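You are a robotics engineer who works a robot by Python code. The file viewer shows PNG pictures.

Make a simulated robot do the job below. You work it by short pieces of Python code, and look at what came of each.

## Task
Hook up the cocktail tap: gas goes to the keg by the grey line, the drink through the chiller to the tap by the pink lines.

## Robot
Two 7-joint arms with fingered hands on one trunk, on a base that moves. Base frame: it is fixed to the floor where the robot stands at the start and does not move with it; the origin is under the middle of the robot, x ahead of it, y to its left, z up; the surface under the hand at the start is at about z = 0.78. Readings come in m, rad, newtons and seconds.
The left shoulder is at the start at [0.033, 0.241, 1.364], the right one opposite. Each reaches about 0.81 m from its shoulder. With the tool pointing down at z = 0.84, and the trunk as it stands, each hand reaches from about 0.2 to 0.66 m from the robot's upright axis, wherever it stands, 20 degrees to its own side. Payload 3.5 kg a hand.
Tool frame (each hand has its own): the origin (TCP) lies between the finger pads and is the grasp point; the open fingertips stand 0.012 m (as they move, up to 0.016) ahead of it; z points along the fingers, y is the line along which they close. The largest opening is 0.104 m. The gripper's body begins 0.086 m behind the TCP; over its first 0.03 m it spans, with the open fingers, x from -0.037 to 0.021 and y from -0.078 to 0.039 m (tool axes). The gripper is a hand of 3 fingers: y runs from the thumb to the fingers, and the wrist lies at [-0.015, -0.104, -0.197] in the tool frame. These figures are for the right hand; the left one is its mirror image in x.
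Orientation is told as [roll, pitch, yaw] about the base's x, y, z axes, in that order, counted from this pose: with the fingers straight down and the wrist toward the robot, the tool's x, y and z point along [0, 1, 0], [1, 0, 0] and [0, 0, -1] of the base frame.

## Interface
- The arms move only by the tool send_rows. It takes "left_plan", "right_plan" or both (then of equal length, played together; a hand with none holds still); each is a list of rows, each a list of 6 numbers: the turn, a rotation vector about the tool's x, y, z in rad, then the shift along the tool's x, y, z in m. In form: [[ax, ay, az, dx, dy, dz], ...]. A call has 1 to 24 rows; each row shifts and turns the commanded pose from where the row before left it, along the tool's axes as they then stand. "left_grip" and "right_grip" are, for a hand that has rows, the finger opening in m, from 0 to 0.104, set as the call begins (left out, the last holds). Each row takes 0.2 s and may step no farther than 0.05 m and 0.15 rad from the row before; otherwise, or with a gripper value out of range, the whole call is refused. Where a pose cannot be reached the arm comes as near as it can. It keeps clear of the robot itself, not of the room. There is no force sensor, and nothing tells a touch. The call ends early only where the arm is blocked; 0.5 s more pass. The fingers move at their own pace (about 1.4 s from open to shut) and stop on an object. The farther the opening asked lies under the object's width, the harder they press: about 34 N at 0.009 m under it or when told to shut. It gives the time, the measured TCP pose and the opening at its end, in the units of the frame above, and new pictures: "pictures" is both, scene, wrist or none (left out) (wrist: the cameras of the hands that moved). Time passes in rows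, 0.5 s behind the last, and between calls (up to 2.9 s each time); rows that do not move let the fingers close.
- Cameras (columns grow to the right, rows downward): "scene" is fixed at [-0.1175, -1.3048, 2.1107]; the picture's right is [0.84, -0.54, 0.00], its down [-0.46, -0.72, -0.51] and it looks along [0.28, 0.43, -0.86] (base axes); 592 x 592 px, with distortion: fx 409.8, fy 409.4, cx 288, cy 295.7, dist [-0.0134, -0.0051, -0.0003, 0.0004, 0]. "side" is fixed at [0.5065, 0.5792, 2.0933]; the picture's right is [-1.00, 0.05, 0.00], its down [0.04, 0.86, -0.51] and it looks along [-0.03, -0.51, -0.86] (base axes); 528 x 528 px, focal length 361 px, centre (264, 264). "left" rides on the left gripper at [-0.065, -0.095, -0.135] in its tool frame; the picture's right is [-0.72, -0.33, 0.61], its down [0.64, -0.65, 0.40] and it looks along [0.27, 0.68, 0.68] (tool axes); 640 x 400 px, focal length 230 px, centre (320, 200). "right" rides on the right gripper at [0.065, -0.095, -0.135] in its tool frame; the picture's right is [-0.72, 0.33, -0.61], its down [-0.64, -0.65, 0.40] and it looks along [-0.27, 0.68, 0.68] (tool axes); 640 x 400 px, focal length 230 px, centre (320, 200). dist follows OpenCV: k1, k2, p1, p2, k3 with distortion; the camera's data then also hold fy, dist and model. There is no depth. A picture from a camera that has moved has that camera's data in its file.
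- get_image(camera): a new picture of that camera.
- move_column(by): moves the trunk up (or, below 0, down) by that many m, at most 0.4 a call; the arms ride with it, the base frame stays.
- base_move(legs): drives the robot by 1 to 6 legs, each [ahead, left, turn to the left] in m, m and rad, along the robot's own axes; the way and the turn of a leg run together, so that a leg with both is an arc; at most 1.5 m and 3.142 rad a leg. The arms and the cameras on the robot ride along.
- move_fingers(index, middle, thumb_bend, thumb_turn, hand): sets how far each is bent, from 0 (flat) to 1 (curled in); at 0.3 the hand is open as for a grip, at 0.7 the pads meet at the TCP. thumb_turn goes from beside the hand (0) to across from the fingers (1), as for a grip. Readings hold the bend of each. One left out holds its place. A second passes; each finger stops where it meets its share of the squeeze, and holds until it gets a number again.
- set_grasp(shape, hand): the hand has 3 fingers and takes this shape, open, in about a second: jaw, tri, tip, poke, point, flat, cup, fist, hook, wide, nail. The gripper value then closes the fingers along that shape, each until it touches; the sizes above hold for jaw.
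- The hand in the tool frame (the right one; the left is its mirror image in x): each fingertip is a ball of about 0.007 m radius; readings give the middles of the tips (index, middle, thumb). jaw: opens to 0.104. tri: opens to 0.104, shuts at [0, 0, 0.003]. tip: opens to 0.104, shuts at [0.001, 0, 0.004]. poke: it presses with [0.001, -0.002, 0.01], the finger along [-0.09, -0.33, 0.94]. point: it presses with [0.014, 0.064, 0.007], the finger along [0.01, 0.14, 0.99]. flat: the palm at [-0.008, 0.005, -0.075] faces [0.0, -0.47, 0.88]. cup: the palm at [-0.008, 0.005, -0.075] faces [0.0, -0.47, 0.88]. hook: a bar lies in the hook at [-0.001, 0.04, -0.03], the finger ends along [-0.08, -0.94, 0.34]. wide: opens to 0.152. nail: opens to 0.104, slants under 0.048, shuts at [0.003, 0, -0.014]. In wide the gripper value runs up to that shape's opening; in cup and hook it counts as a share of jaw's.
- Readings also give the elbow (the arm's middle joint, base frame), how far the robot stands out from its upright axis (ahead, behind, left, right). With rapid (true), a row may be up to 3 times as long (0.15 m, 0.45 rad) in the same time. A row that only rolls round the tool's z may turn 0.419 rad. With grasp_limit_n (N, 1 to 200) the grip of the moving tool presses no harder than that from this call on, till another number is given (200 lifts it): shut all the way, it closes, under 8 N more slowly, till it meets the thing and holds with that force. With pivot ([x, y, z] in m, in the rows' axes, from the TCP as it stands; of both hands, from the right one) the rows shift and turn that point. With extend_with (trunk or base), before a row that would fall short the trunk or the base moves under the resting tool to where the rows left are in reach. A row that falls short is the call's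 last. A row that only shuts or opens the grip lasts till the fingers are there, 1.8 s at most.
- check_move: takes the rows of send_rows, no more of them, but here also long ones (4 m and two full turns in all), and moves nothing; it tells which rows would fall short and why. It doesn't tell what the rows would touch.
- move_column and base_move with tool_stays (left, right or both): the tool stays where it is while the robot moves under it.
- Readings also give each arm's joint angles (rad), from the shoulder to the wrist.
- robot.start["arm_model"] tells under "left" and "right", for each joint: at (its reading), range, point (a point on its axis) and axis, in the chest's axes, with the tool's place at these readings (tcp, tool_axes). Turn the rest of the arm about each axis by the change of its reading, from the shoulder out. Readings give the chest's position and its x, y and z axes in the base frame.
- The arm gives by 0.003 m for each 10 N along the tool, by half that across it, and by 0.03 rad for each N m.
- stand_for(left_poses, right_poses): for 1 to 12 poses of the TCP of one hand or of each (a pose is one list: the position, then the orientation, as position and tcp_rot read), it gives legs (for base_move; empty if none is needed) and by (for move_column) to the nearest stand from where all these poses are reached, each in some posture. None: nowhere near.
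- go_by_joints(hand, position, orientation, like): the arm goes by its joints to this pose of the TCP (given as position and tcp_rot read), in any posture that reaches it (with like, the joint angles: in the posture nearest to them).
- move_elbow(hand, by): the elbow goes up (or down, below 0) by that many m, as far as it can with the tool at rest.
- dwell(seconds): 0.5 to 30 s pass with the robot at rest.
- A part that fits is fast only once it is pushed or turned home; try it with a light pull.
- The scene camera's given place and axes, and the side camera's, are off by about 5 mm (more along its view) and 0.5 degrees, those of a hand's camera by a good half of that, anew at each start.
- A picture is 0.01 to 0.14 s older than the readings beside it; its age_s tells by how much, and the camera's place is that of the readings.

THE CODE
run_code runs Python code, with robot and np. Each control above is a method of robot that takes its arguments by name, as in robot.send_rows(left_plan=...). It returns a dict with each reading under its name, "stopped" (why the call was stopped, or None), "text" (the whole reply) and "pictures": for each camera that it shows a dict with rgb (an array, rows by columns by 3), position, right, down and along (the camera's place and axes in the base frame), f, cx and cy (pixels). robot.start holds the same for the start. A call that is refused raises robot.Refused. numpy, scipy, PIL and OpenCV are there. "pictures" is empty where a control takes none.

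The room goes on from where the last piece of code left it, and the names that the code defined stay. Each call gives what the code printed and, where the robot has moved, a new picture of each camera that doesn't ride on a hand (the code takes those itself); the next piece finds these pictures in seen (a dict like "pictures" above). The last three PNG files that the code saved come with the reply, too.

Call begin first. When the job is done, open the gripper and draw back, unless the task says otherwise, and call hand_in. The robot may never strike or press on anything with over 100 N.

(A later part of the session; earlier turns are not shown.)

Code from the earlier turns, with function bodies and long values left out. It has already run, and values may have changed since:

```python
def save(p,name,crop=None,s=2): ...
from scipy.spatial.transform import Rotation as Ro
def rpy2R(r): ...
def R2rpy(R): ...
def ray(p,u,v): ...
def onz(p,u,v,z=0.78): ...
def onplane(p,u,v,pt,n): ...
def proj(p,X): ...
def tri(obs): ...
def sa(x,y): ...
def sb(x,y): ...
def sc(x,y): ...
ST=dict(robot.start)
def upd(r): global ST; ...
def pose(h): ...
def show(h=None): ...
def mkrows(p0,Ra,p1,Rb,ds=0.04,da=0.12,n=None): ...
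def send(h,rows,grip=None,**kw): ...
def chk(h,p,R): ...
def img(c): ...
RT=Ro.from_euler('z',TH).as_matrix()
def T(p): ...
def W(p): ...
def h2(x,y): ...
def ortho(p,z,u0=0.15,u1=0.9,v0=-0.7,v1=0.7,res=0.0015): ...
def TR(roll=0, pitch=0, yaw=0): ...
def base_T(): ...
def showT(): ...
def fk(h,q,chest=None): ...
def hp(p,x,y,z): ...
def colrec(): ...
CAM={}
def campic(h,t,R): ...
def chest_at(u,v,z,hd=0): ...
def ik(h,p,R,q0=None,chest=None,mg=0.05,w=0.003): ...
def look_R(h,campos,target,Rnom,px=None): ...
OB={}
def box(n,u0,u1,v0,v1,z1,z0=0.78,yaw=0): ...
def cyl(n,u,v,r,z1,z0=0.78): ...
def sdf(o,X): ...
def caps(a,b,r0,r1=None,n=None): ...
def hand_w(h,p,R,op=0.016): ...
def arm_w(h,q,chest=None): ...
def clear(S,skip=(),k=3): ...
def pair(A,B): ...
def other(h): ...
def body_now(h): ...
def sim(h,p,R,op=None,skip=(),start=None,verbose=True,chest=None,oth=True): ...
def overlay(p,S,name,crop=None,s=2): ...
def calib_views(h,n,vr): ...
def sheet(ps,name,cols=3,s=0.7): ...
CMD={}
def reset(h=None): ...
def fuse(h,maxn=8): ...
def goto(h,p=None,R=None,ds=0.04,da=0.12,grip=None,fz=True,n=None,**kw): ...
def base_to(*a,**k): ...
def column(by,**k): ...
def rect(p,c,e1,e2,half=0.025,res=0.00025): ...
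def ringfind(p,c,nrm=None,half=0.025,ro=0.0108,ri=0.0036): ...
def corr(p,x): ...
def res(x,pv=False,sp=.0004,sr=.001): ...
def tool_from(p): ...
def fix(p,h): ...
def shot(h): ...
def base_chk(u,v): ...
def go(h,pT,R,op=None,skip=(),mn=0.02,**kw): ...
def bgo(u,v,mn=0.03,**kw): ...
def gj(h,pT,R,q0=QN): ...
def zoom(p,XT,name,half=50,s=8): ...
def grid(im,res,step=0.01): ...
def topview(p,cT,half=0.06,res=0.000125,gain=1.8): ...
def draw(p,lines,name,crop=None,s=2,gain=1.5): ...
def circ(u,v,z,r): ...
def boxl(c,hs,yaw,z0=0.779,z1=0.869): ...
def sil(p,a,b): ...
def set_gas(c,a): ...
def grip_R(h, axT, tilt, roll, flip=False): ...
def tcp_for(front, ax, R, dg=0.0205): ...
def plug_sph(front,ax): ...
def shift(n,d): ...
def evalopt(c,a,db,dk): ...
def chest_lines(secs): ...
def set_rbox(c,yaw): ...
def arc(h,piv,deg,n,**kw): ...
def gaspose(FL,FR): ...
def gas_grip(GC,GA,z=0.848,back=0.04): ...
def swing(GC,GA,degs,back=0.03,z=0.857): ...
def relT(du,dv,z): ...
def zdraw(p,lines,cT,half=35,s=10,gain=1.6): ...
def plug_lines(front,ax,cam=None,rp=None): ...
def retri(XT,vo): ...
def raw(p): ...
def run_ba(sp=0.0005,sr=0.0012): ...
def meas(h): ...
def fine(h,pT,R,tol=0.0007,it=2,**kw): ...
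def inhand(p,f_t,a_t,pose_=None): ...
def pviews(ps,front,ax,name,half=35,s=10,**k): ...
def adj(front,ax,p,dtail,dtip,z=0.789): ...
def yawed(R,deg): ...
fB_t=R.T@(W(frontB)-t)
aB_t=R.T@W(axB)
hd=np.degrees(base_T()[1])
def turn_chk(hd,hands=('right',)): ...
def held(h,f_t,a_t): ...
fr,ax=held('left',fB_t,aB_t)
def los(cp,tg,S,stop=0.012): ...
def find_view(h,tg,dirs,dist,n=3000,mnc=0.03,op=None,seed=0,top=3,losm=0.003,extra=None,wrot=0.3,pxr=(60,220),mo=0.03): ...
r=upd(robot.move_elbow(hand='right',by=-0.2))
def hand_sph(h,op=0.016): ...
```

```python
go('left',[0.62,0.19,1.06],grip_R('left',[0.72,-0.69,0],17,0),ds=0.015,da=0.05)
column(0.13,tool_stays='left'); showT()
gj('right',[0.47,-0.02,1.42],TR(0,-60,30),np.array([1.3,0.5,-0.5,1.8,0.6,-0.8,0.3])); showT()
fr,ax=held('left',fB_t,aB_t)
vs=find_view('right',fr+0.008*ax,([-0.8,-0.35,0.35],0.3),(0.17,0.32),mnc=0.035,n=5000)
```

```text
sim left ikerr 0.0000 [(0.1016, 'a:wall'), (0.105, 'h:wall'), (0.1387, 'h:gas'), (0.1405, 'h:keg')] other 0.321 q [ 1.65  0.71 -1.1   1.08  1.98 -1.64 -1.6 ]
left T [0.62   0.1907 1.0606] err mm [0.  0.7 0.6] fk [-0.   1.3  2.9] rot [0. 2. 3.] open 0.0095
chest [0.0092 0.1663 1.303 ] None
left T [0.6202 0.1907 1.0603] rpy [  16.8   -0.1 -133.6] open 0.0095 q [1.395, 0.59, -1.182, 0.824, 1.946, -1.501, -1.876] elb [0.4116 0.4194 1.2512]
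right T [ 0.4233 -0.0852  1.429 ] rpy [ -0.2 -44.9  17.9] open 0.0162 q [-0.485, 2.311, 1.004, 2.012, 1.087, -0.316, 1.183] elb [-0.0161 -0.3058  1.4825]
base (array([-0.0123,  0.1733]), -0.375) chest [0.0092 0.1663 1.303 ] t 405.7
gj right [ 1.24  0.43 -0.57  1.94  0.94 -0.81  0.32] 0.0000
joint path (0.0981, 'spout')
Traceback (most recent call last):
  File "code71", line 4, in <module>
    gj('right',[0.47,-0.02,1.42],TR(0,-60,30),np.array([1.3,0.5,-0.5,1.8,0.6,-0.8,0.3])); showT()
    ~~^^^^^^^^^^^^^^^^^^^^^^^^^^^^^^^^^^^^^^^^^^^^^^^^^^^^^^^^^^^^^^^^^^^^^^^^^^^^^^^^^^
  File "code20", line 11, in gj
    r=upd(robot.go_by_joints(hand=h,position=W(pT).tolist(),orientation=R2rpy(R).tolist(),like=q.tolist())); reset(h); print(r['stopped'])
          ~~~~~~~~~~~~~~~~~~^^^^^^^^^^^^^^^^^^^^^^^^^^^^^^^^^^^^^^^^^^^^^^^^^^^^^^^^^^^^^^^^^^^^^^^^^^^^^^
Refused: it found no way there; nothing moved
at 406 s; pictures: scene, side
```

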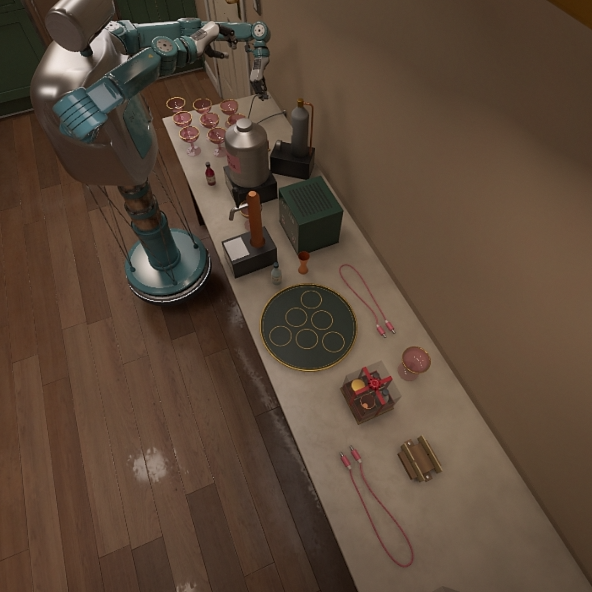

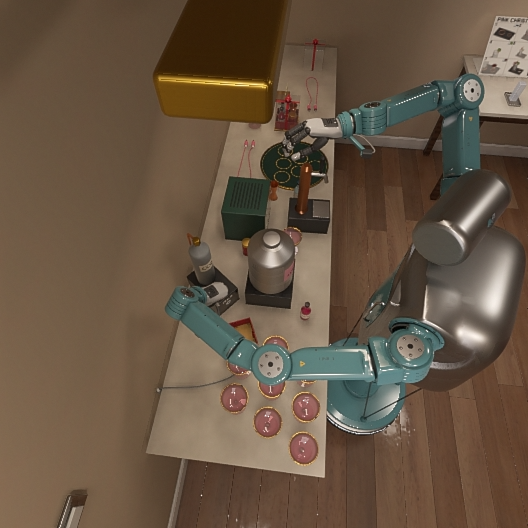

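```python
save(seen['side'],'a.png',(140,290,300,450),6); save(seen['scene'],'b.png',(190,60,320,170),8)
p=shot('left'); save(p,'c.png')
print(T(onz(seen['side'],158,390,0.789)),T(onz(seen['side'],165,388,0.789)))
```

```text
[0.8006 0.4294 0.789 ] [0.7781 0.42   0.789 ]
at 406 s; pictures: a.png, b.png, c.png
```

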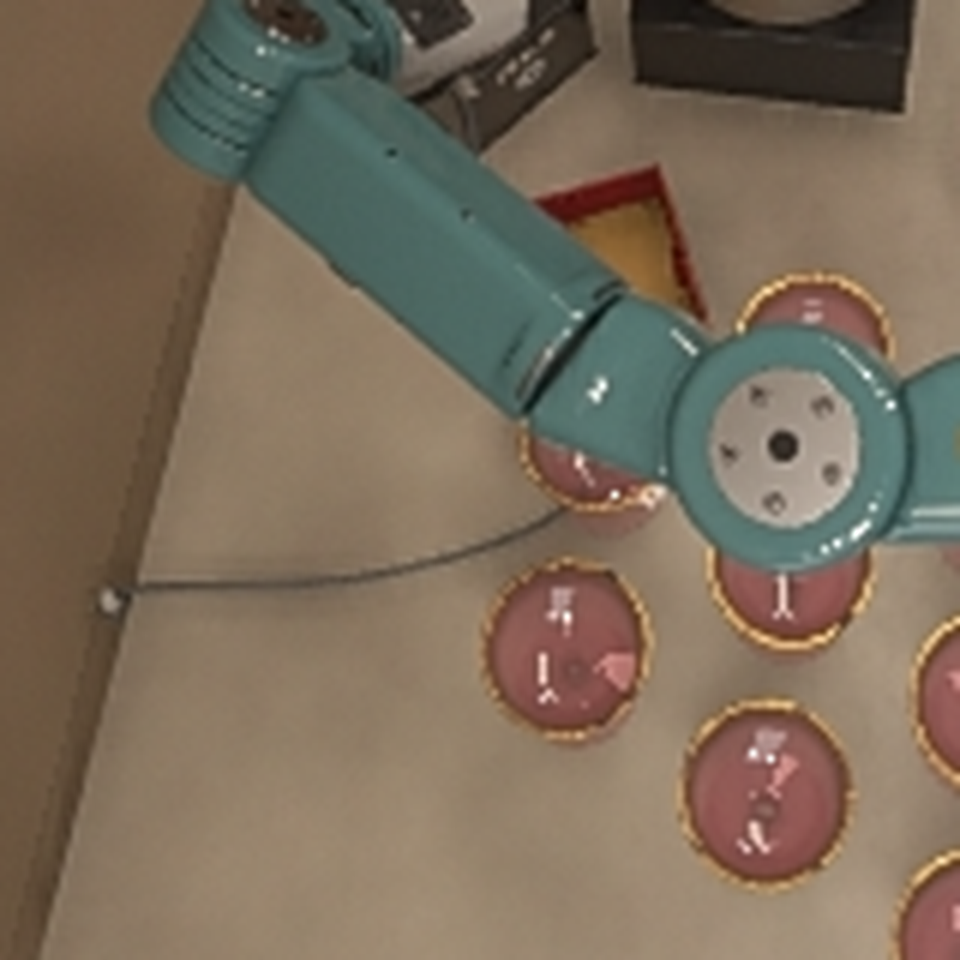

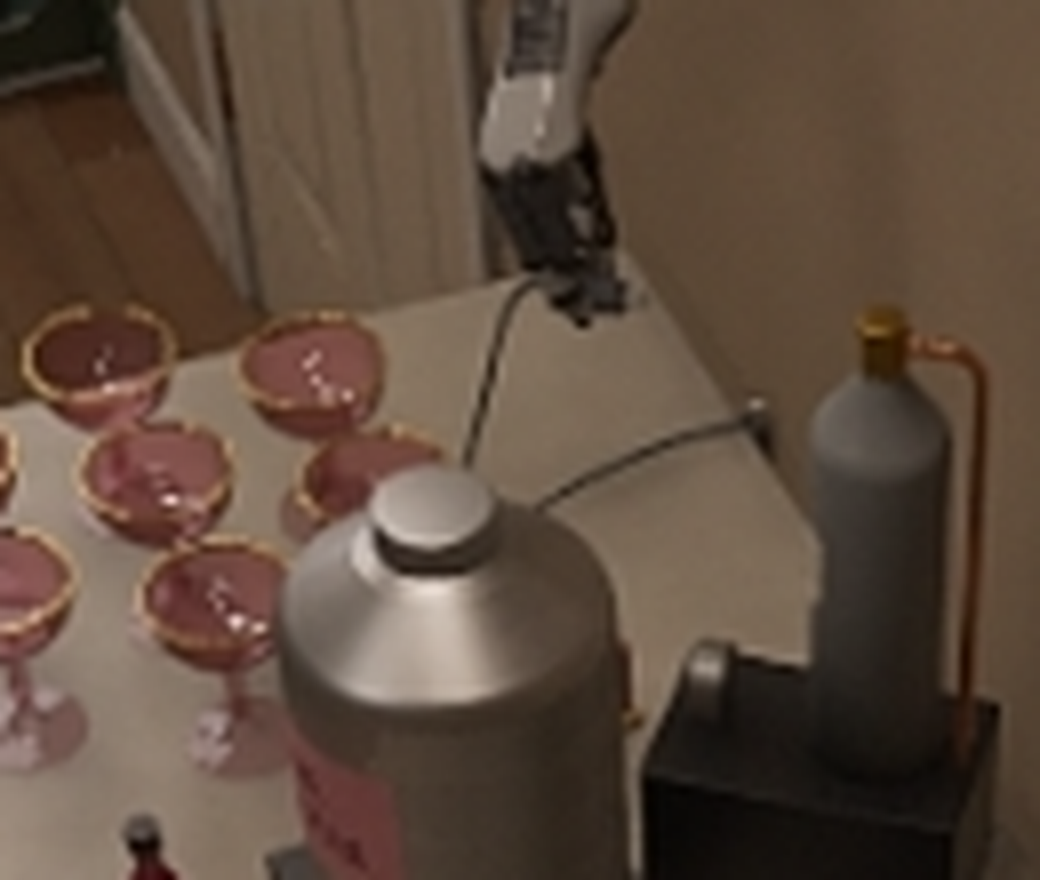

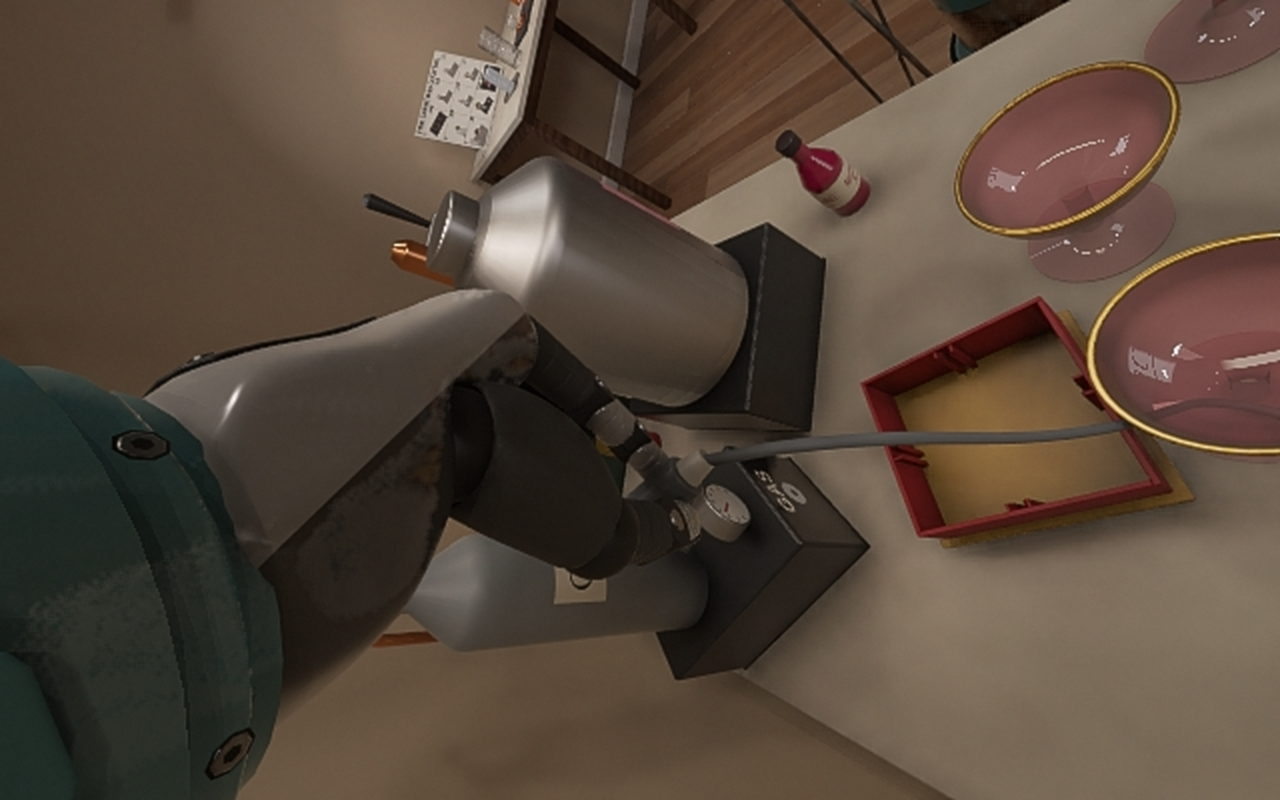

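```python
def axis(yaw,el=0): return np.array([np.cos(np.radians(yaw))*np.cos(np.radians(el)),np.sin(np.radians(yaw))*np.cos(np.radians(el)),np.sin(np.radians(el))])
R1_=grip_R('left',axis(-35,20),17,0)
go('left',[0.665,0.25,1.2],R1_,ds=0.012,da=0.04)
column(0.12,tool_stays='left')
R2_=grip_R('left',axis(-30,38),17,0)
go('left',[0.70,0.30,1.33],R2_,ds=0.01,da=0.04); showT()
save(img('scene'),'b.png',(170,20,330,170),6); p=shot('left'); save(p,'c.png')
```

```text
sim left ikerr 0.0000 [(0.1201, 'a:wall'), (0.1234, 'h:wall'), (0.148, 'h:gas'), (0.1592, 'h:keg')] other 0.351 q [ 1.48  0.88 -1.03  1.09  1.99 -1.37 -1.83]
left T [0.6645 0.2487 1.2013] err mm [-0.5 -1.3  1.3] fk [-0.2 -1.7  1.3] rot [-3. -4.  2.] open 0.0098
chest [-0.0054  0.1719  1.4234] None
sim left ikerr 0.0000 [(0.1081, 'h:wall'), (0.1429, 'a:wall'), (0.2135, 'h:gas'), (0.281, 'h:keg')] other 0.351 q [ 1.29  0.98 -0.89  1.1   2.07 -1.15 -2.12]
left T [0.7004 0.2996 1.3309] err mm [ 0.4 -0.4  0.9] fk [0.5 0.  1.8] rot [ 3.  2. -2.] open 0.0098
left T [0.7004 0.2996 1.3309] rpy [  54.8    0.1 -120.1] open 0.0098 q [1.283, 0.972, -0.871, 1.08, 2.053, -1.169, -2.121] elb [0.3613 0.5423 1.3874]
right T [ 0.4224 -0.0854  1.5491] rpy [ -0.3 -44.9  17.9] open 0.0162 q [-0.478, 2.381, 0.885, 1.96, 0.977, -0.218, 1.328] elb [-0.0282 -0.2845  1.6215]
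base (array([-0.0123,  0.1733]), -0.375) chest [-0.0065  0.1706  1.4254] t 415.2
at 416 s; pictures: scene, side, b.png, c.png
```

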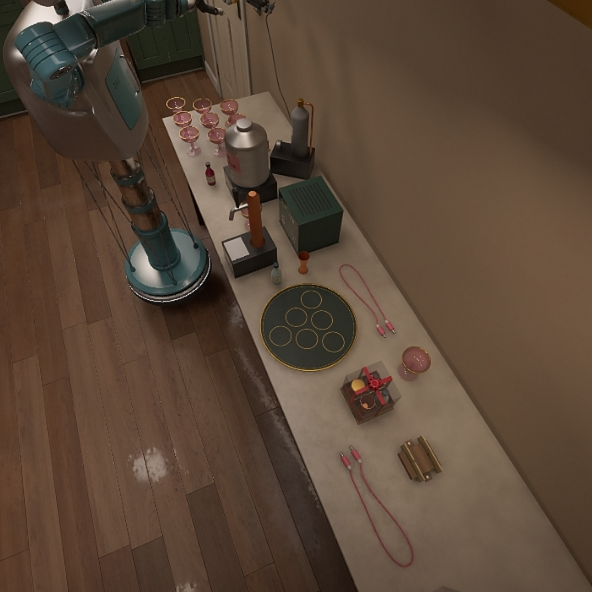

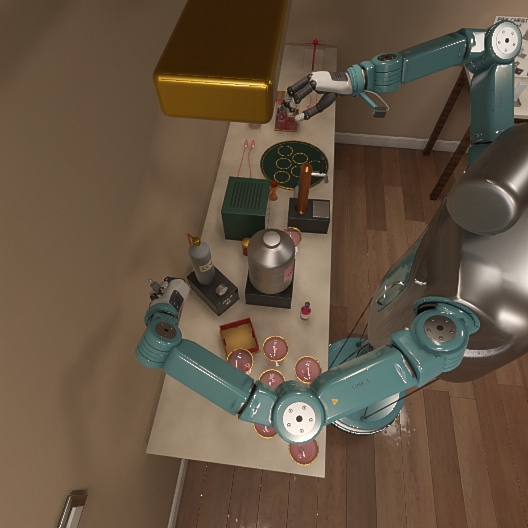

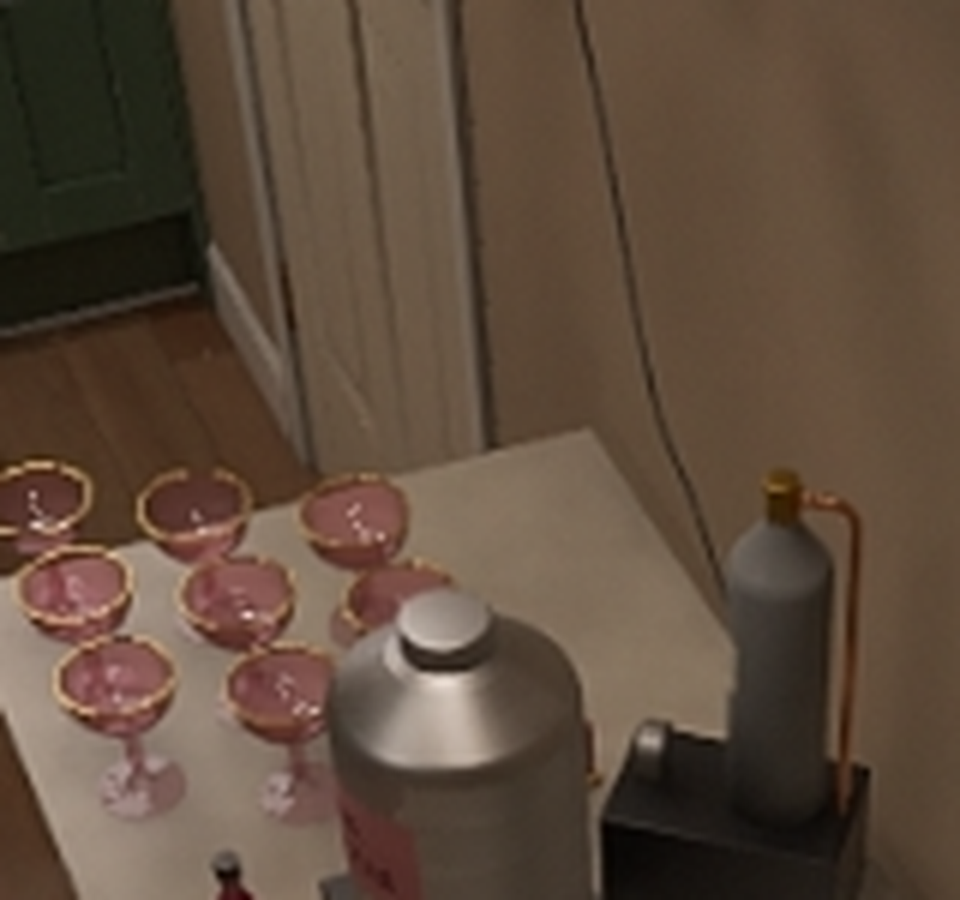

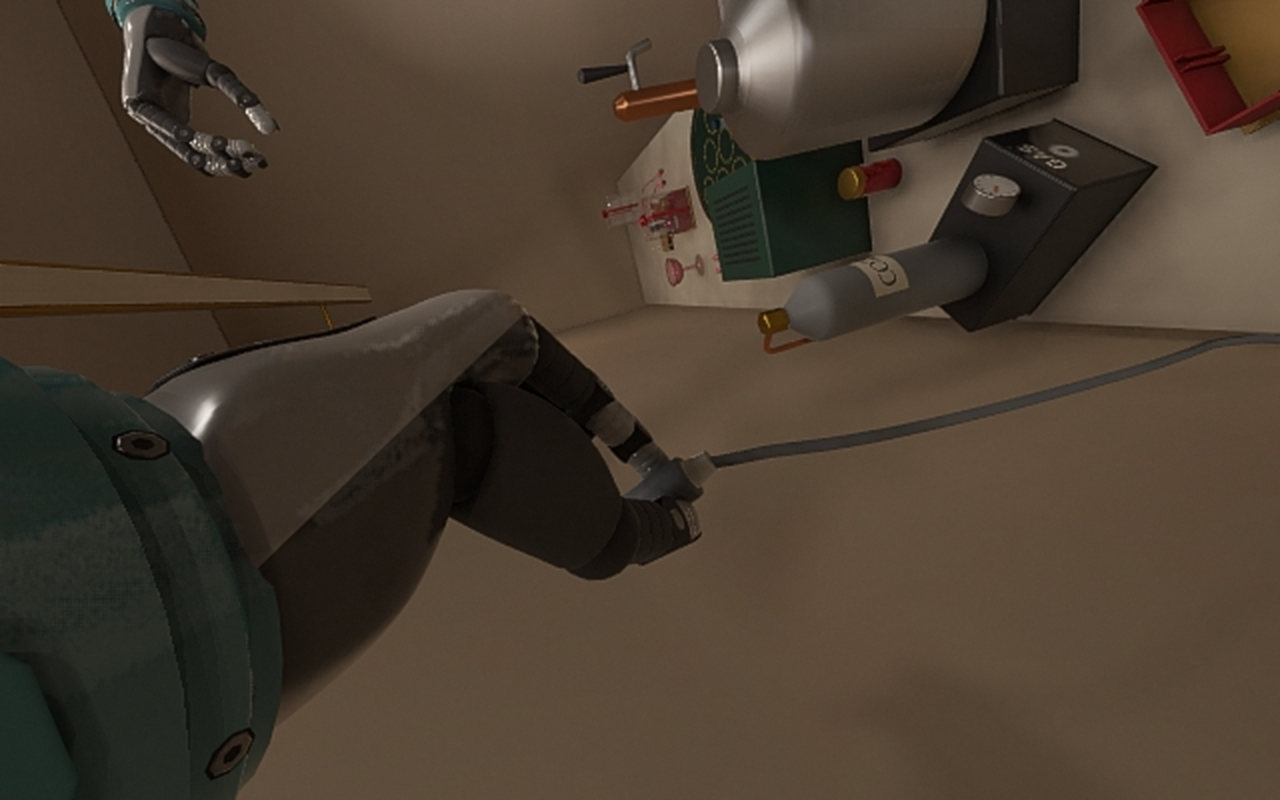

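```python
R3_=grip_R('left',axis(-28,58),17,0)
go('left',[0.75,0.32,1.36],R3_,ds=0.006,da=0.03)
ims=[]
for k in range(3):
    go('left',T(CMD['left'][0])+[0,0,0.04],R3_,ds=0.005)
    ims.append({'rgb':draw(img('scene'),[],None,(220,30,320,170),4)})
sheet(ims,'a.png',3,1); showT(); p=shot('left'); save(p,'c.png')
```

```text
sim left ikerr 0.0000 [(0.058, 'h:wall'), (0.1239, 'a:wall'), (0.2745, 'h:switch'), (0.2897, 'a:switch')] other 0.351 q [ 1.18  0.92 -0.69  0.92  2.19 -1.06 -2.54]
left T [0.7488 0.3209 1.3625] err mm [-1.2  0.9  2.5] fk [-0.6  1.   2.4] rot [-5.  1. -3.] open 0.0098
sim left ikerr 0.0000 [(0.0585, 'h:wall'), (0.1242, 'a:wall'), (0.2807, 'h:switch'), (0.3009, 'a:switch')] other 0.351 q [ 1.28  0.91 -0.7   0.91  2.13 -1.1  -2.46]
left T [0.7517 0.3218 1.3961] err mm [ 2.1  1.5 -4.7] fk [ 2.   1.  -3.4] rot [-1.  6. -3.] open 0.0099
sim left ikerr 0.0000 [(0.0571, 'h:wall'), (0.1226, 'a:wall'), (0.2936, 'h:switch'), (0.3217, 'a:switch')] other 0.351 q [ 1.41  0.91 -0.77  0.88  2.13 -1.13 -2.4 ]
left T [0.7486 0.3223 1.442 ] err mm [-1.5  1.6  2.4] fk [-1.3  1.7  3.4] rot [ 2.  1. -4.] open 0.0001
sim left ikerr 0.0000 [(0.0605, 'h:wall'), (0.124, 'a:wall'), (0.315, 'h:switch'), (0.351, 'a:switch')] other 0.351 q [ 1.54  0.86 -0.78  0.77  2.07 -1.21 -2.36]
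left T [0.7485 0.3206 1.4824] err mm [-1.3 -0.4  2.3] fk [-1.1 -0.6  3.5] rot [ 2.  1. -4.] open 0.0001
left T [0.7485 0.3206 1.4824] rpy [  74.9    0.1 -118.2] open 0.0001 q [1.538, 0.857, -0.759, 0.778, 2.051, -1.213, -2.356] elb [0.3783 0.5121 1.4324]
right T [ 0.4211 -0.0844  1.5503] rpy [ -0.3 -44.9  17.9] open 0.0162 q [-0.473, 2.384, 0.88, 1.958, 0.984, -0.215, 1.326] elb [-0.0319 -0.283   1.6189]
base (array([-0.0123,  0.1733]), -0.375) chest [-0.0065  0.1715  1.4243] t 425.3
at 425 s; pictures: scene, side, a.png, c.png
```

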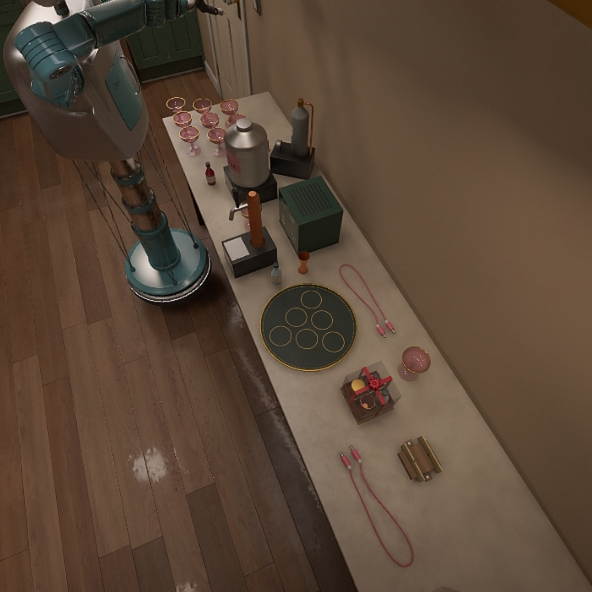

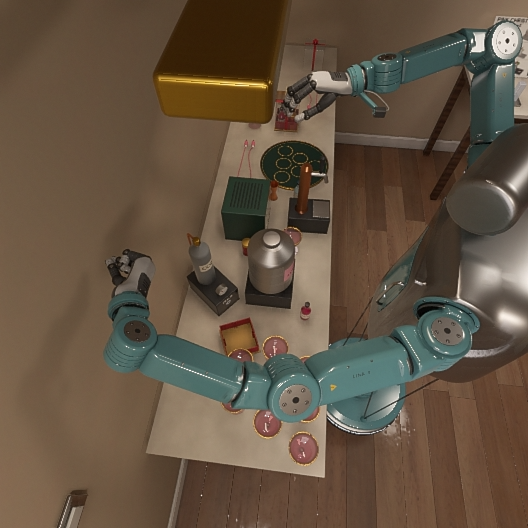

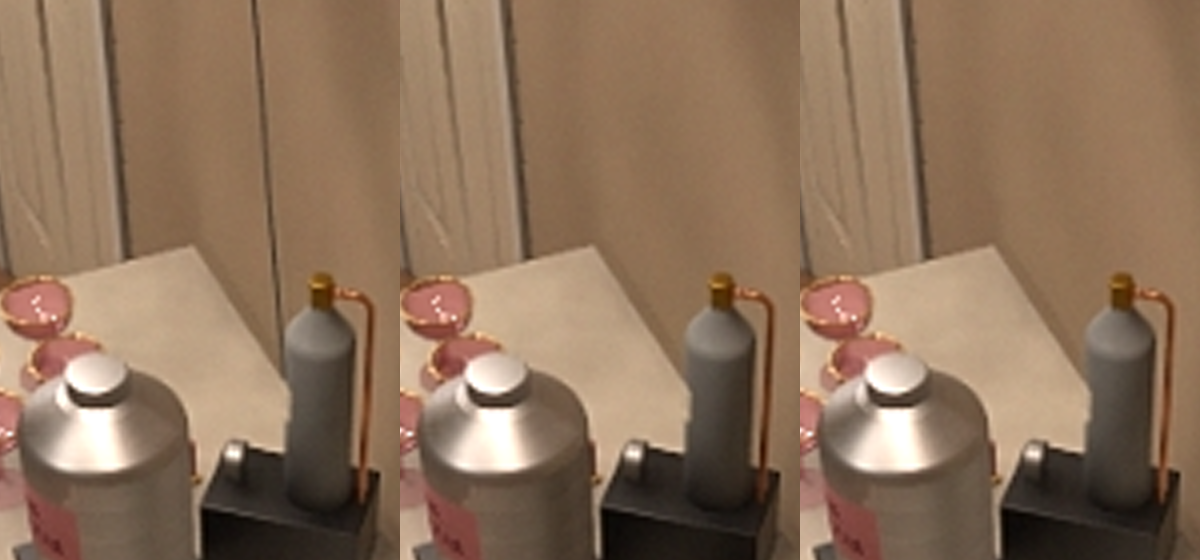

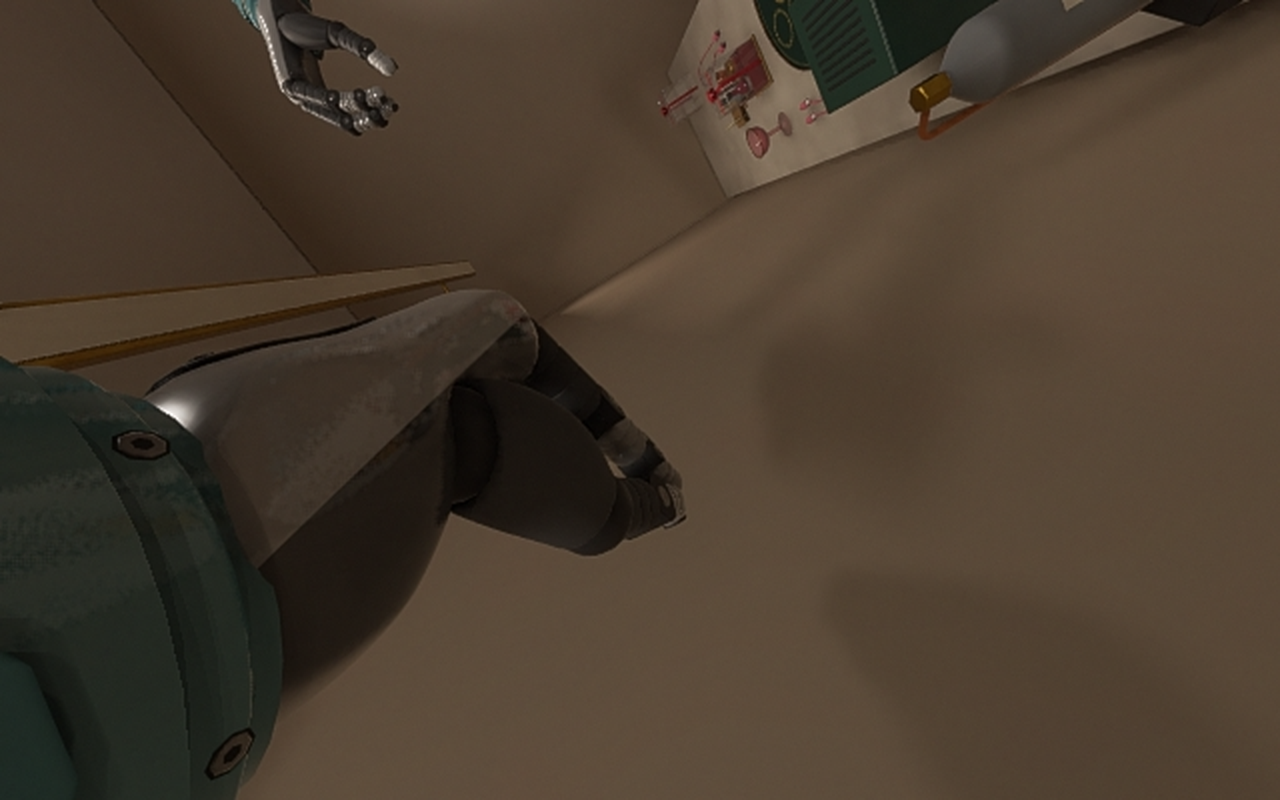

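```python
go('left',[0.62,0.34,1.3],TR(10,0,-60),op=0.03)
go('left',[0.66,0.36,1.15],TR(0,0,-30))
p=shot('left'); save(p,'a.png'); save(img('side'),'b.png',(130,280,340,528),4)
```

```text
sim left ikerr 0.0001 [(0.0712, 'h:wall'), (0.1437, 'a:wall'), (0.3084, 'h:gas'), (0.3442, 'h:switch')] other 0.351 q [ 1.44  1.15 -1.13  1.54  1.55 -1.21 -0.37]
left T [0.619  0.3409 1.2999] err mm [-1.   0.9 -0.1] fk [-1.2 -1.5  0.8] rot [ 5. -6.  3.] open 0.0292
sim left ikerr 0.0000 [(0.1215, 'h:wall'), (0.1743, 'a:wall'), (0.2502, 'h:g0'), (0.2522, 'h:g4')] other 0.351 q [ 1.19  1.09 -1.27  1.37  1.32 -0.85  0.15]
left T [0.6595 0.3592 1.1508] err mm [-0.5 -0.8  0.8] fk [ 0.5 -2.6  1.6] rot [-3. -3. -0.] open 0.0292
at 430 s; pictures: scene, side, a.png, b.png
```

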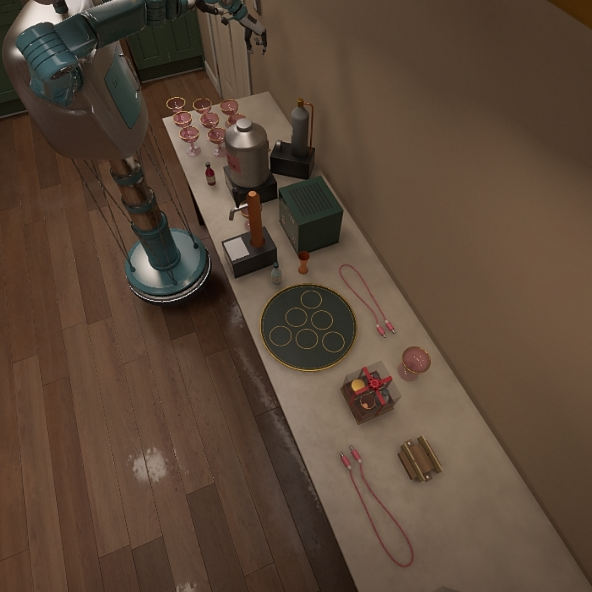

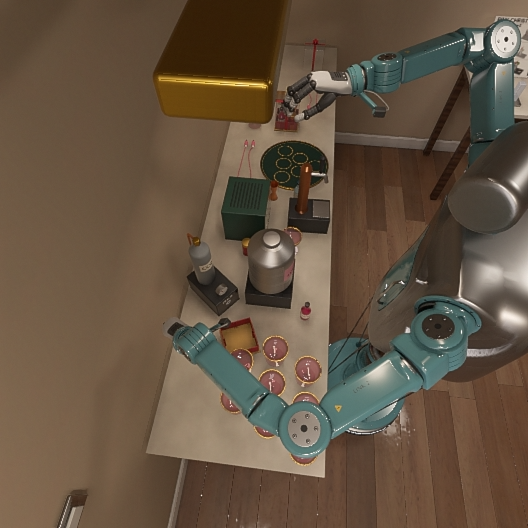

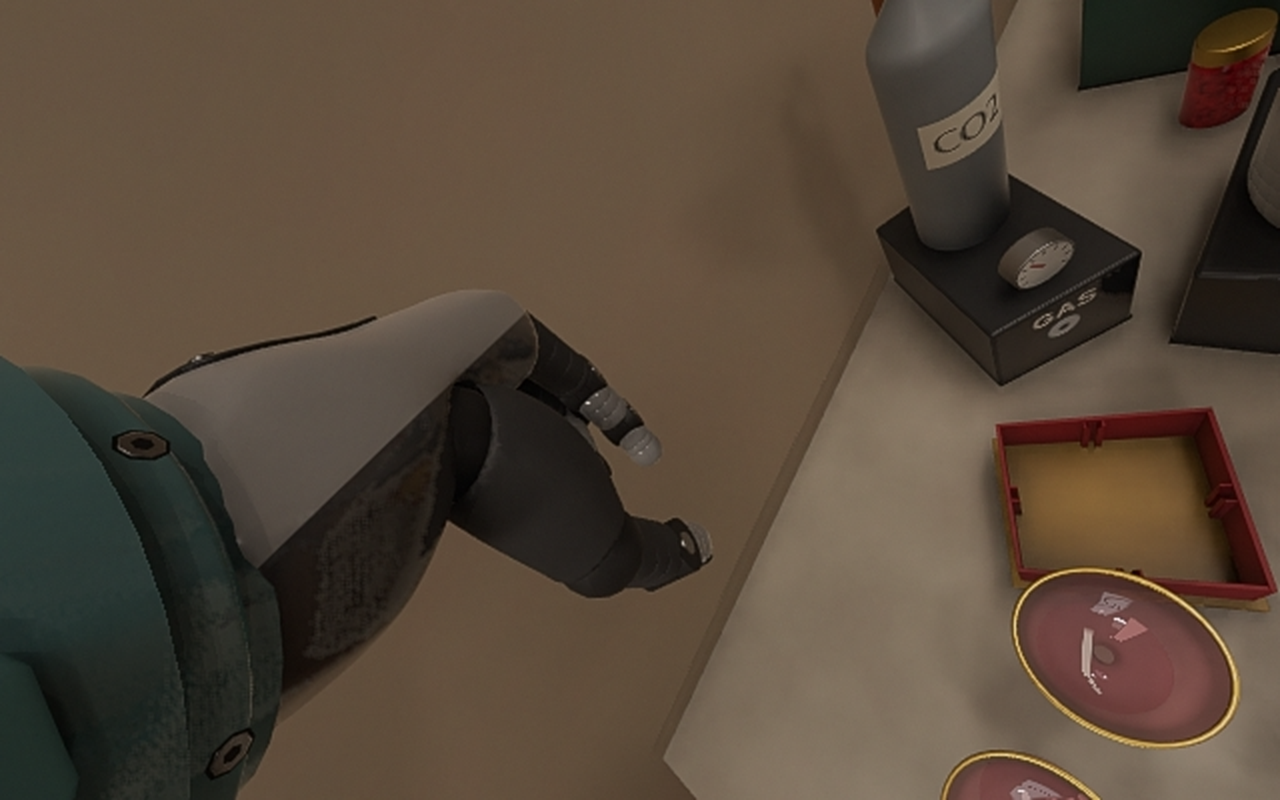

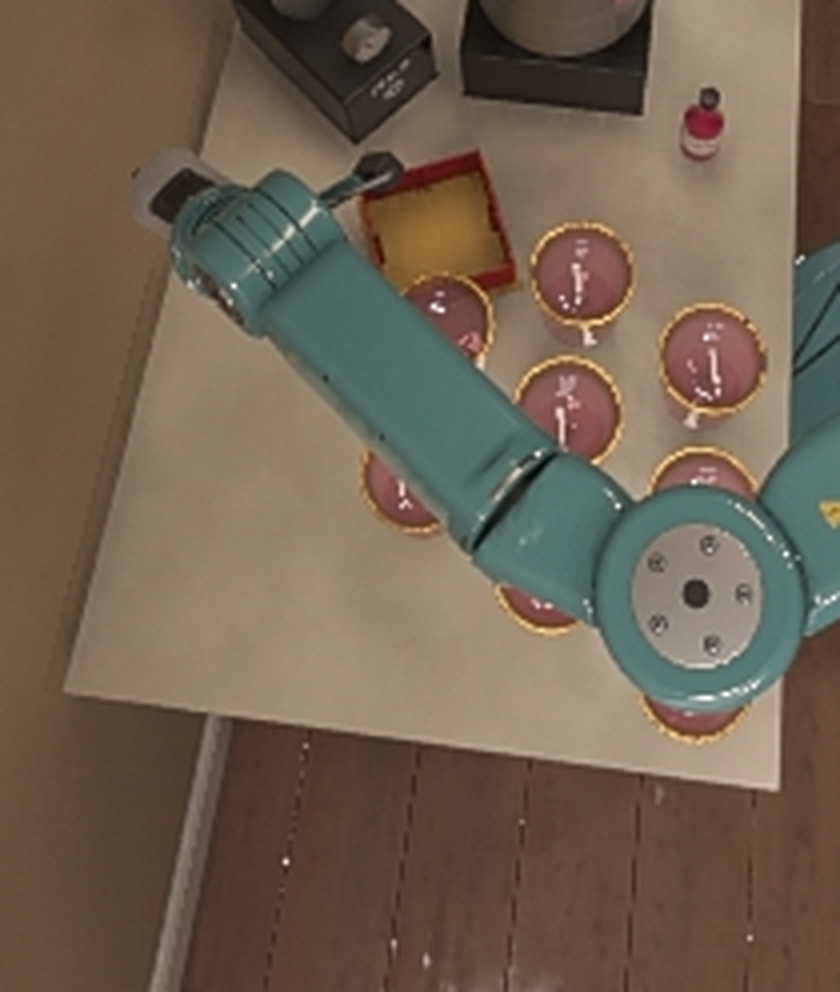

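```python
go('left',[0.5,0.35,1.3],TR(0,-20,-30))
bgo(-0.55,0.3); base_to(-0.55,0.3,0)
(u,v),_=base_T()
gj('left',[u+0.5,v+0.3,1.05],TR(0,-30,0),np.array([0.2,0.3,-0.2,1.6,0.2,-0.5,0.2]))
go('right',[u+0.55,v-0.35,1.35],TR(0,-50,-10)); showT()
try: gj('right',[u+0.5,v-0.35,1.0],TR(0,-30,0),np.array([0.2,0.3,-0.2,1.6,0.2,-0.5,0.2]))
except Exception as e: print(e)
showT(); p=shot('left'); save(p,'a.png')
```

```text
sim left ikerr 0.0000 [(0.1463, 'h:wall'), (0.2045, 'a:wall'), (0.2651, 'h:g0'), (0.2674, 'h:g4')] other 0.351 q [ 1.21  1.72 -1.14  2.37  1.   -0.76  0.81]
left T [0.4988 0.3524 1.2999] err mm [-1.2  2.4 -0.1] fk [0.1 2.1 2. ] rot [-2. -4.  2.] open 0.0292
base path (0.2947, 'wall')
base (array([-0.5517,  0.3034]), 0.0010000000000000009) None
base (array([-0.5493,  0.3028]), -0.004999999999999977) None
gj left [-0.06  0.36 -0.03  1.87  0.14 -0.61  0.23] 0.0000
joint path (0.3205, 'g7')
None
sim right ikerr 0.0000 [(0.4237, 'h:spout'), (0.4531, 'h:keg'), (0.4554, 'h:kegn'), (0.5341, 'a:spout')] other 0.351 q [-1.04  1.92  0.88  2.19 -0.07 -1.08  1.84]
right T [ 0.0015 -0.0455  1.3499] err mm [ 0.8  1.7 -0.1] fk [1.5 3.3 0.1] rot [ 2. -6. -0.] open 0.0162
left T [-0.0484  0.6024  1.0498] rpy [ -0.2 -30.    0.1] open 0.0292 q [-0.065, 0.349, -0.028, 1.859, 0.145, -0.595, 0.223] elb [-0.5133  0.6428  1.145 ]
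right T [ 0.0015 -0.0455  1.3499] rpy [  0.2 -50.3 -10.2] open 0.0162 q [-0.925, 1.979, 0.702, 2.182, -0.098, -1.096, 1.957] elb [-0.3994 -0.2125  1.492 ]
base (array([-0.5493,  0.3027]), -0.004999999999999977) chest [-0.542   0.3016  1.4309] t 442.6
gj right [-0.06  0.46 -0.06  1.63  0.25 -0.36  0.22] 0.0000
joint path (0.3317, 'table')
None
left T [-0.0498  0.6026  1.0512] rpy [ -0.2 -30.    0.1] open 0.0292 q [-0.063, 0.353, -0.026, 1.871, 0.147, -0.607, 0.225] elb [-0.5173  0.6463  1.1407]
right T [-0.0487 -0.0477  1.0001] rpy [ -0.1 -30.    0.1] open 0.0162 q [-0.063, 0.466, -0.061, 1.649, 0.23, -0.375, 0.246] elb [-0.5181 -0.0744  1.1527]
base (array([-0.5493,  0.3027]), -0.004999999999999977) chest [-0.5416  0.3007  1.4281] t 445.7
at 446 s; pictures: scene, side, a.png
```

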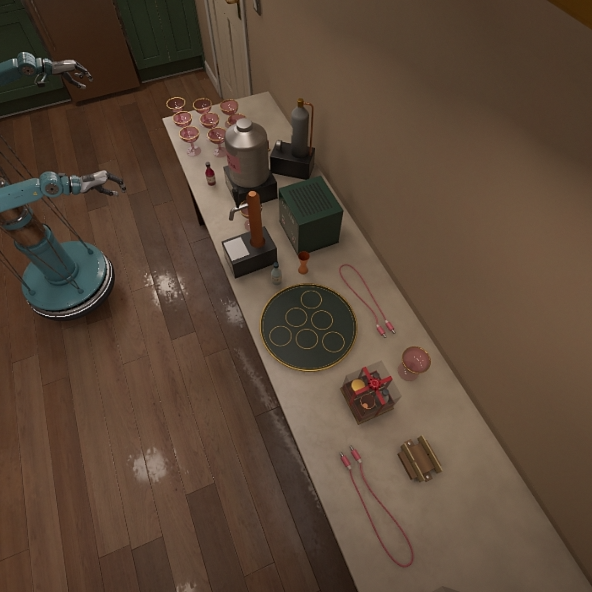

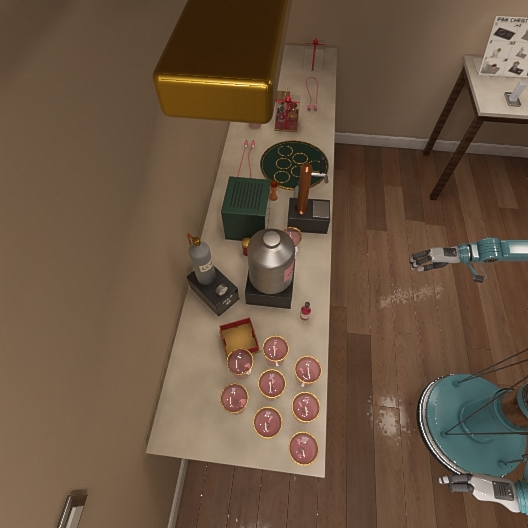

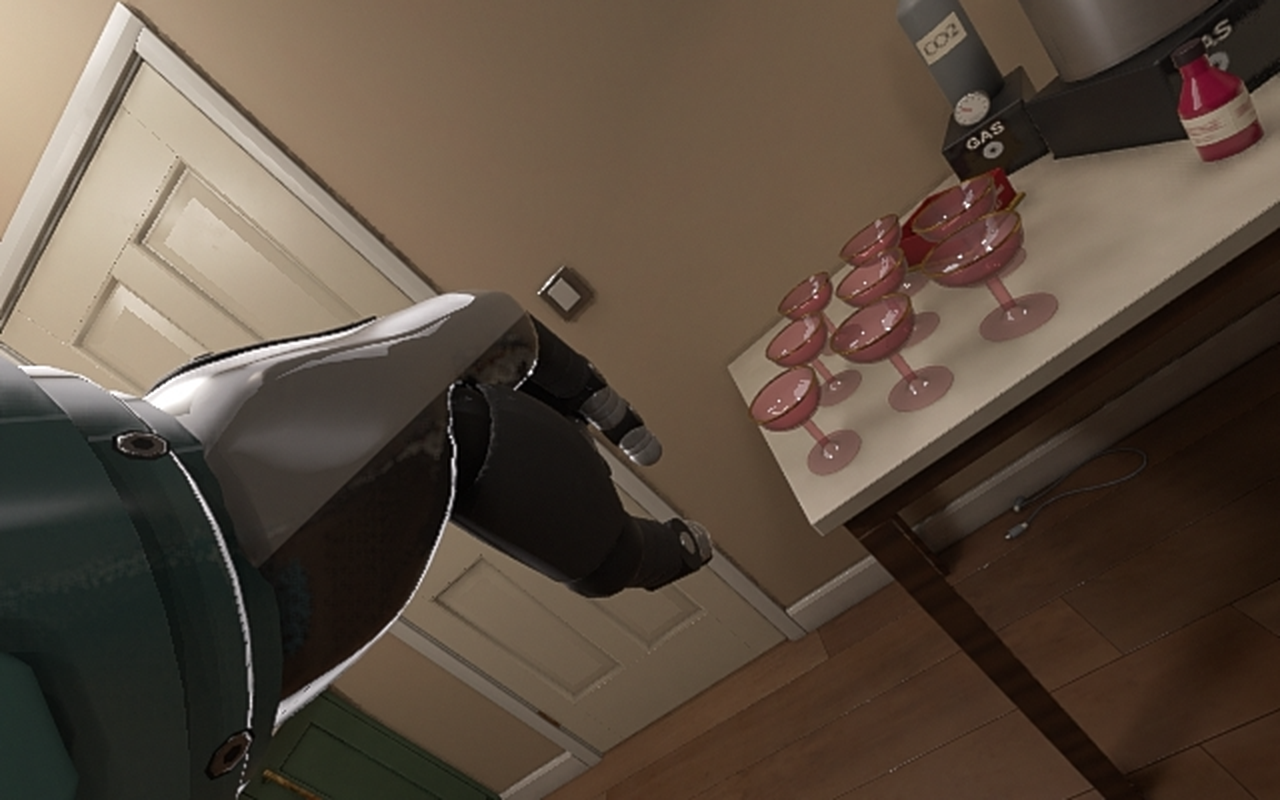

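```python
for n,xy in dict(pl1=(1015,532),pl2=(1020,504),loop=(1146,460),legF=(1140,790),legB=(945,572)).items(): print(n,hp(p,*xy,0.009))
U1=p
base_to(-0.8,0.3)
for k in range(2):
    r=column(-0.28); colrec()
showT(); print(ST['chest axes'],ST['trunk travel left (down, up)'])
for z in(0.2,0.1,0.05,0.01):
    for R in(TR(0,0,0),TR(0,28,0)):
        r=robot.stand_for(left_poses=[[*W([-0.5,0.6,z]).tolist(),*R2rpy(R).tolist()]]); print(z,r['text'].replace('\n',' ')[:200])
p=shot('left'); save(p,'a.png'); U2=p
```

```text
pl1 [0.73   0.3858 0.009 ]
pl2 [0.7878 0.3271 0.009 ]
loop [0.7163 0.0891 0.009 ]
legF [0.254  0.5559 0.009 ]
legB [0.7348 0.5699 0.009 ]
base (array([-0.8015,  0.2992]), -0.004999999999999977) None
chest [-0.7367  0.2979  1.1496] None
chest z,du,pitch [1.1496 0.065  0.1784] [-0.241, 0.513] [0.535, 0.24, 0.403, 0.436]
chest [-0.6288  0.2958  0.9043] None
chest z,du,pitch [0.9043 0.1729 0.4939] [0.0, 0.754] [0.534, 0.24, 0.396, 0.429]
left T [-0.298   0.5952  0.5321] rpy [ -0.2 -30.1  -0.3] open 0.0292 q [-0.187, 0.307, 0.155, 2.316, 0.145, -0.482, 0.211] elb [-0.766   0.6303  0.6565]
right T [-0.3033 -0.0544  0.4806] rpy [ -0.1 -29.7  -0.3] open 0.0162 q [-0.182, 0.417, 0.171, 2.082, 0.218, -0.269, 0.234] elb [-0.7616 -0.067   0.6677]
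base (array([-0.8017,  0.2993]), -0.004999999999999977) chest [-0.6288  0.2958  0.9043] t 455.6
[[0.8669, -0.1544, -0.4741], [0.1753, 0.9845, 0.0], [0.4667, -0.0831, 0.8805]] [0.0, 0.754]
0.2 legs: [] by: 0.0
0.2 legs: [[0.075, 0.075, 0.0]] by: 0.0
0.1 legs: None by: None
0.1 legs: None by: None
0.05 legs: None by: None
0.05 legs: None by: None
0.01 legs: None by: None
0.01 legs: None by: None
at 456 s; pictures: scene, side, a.png
```

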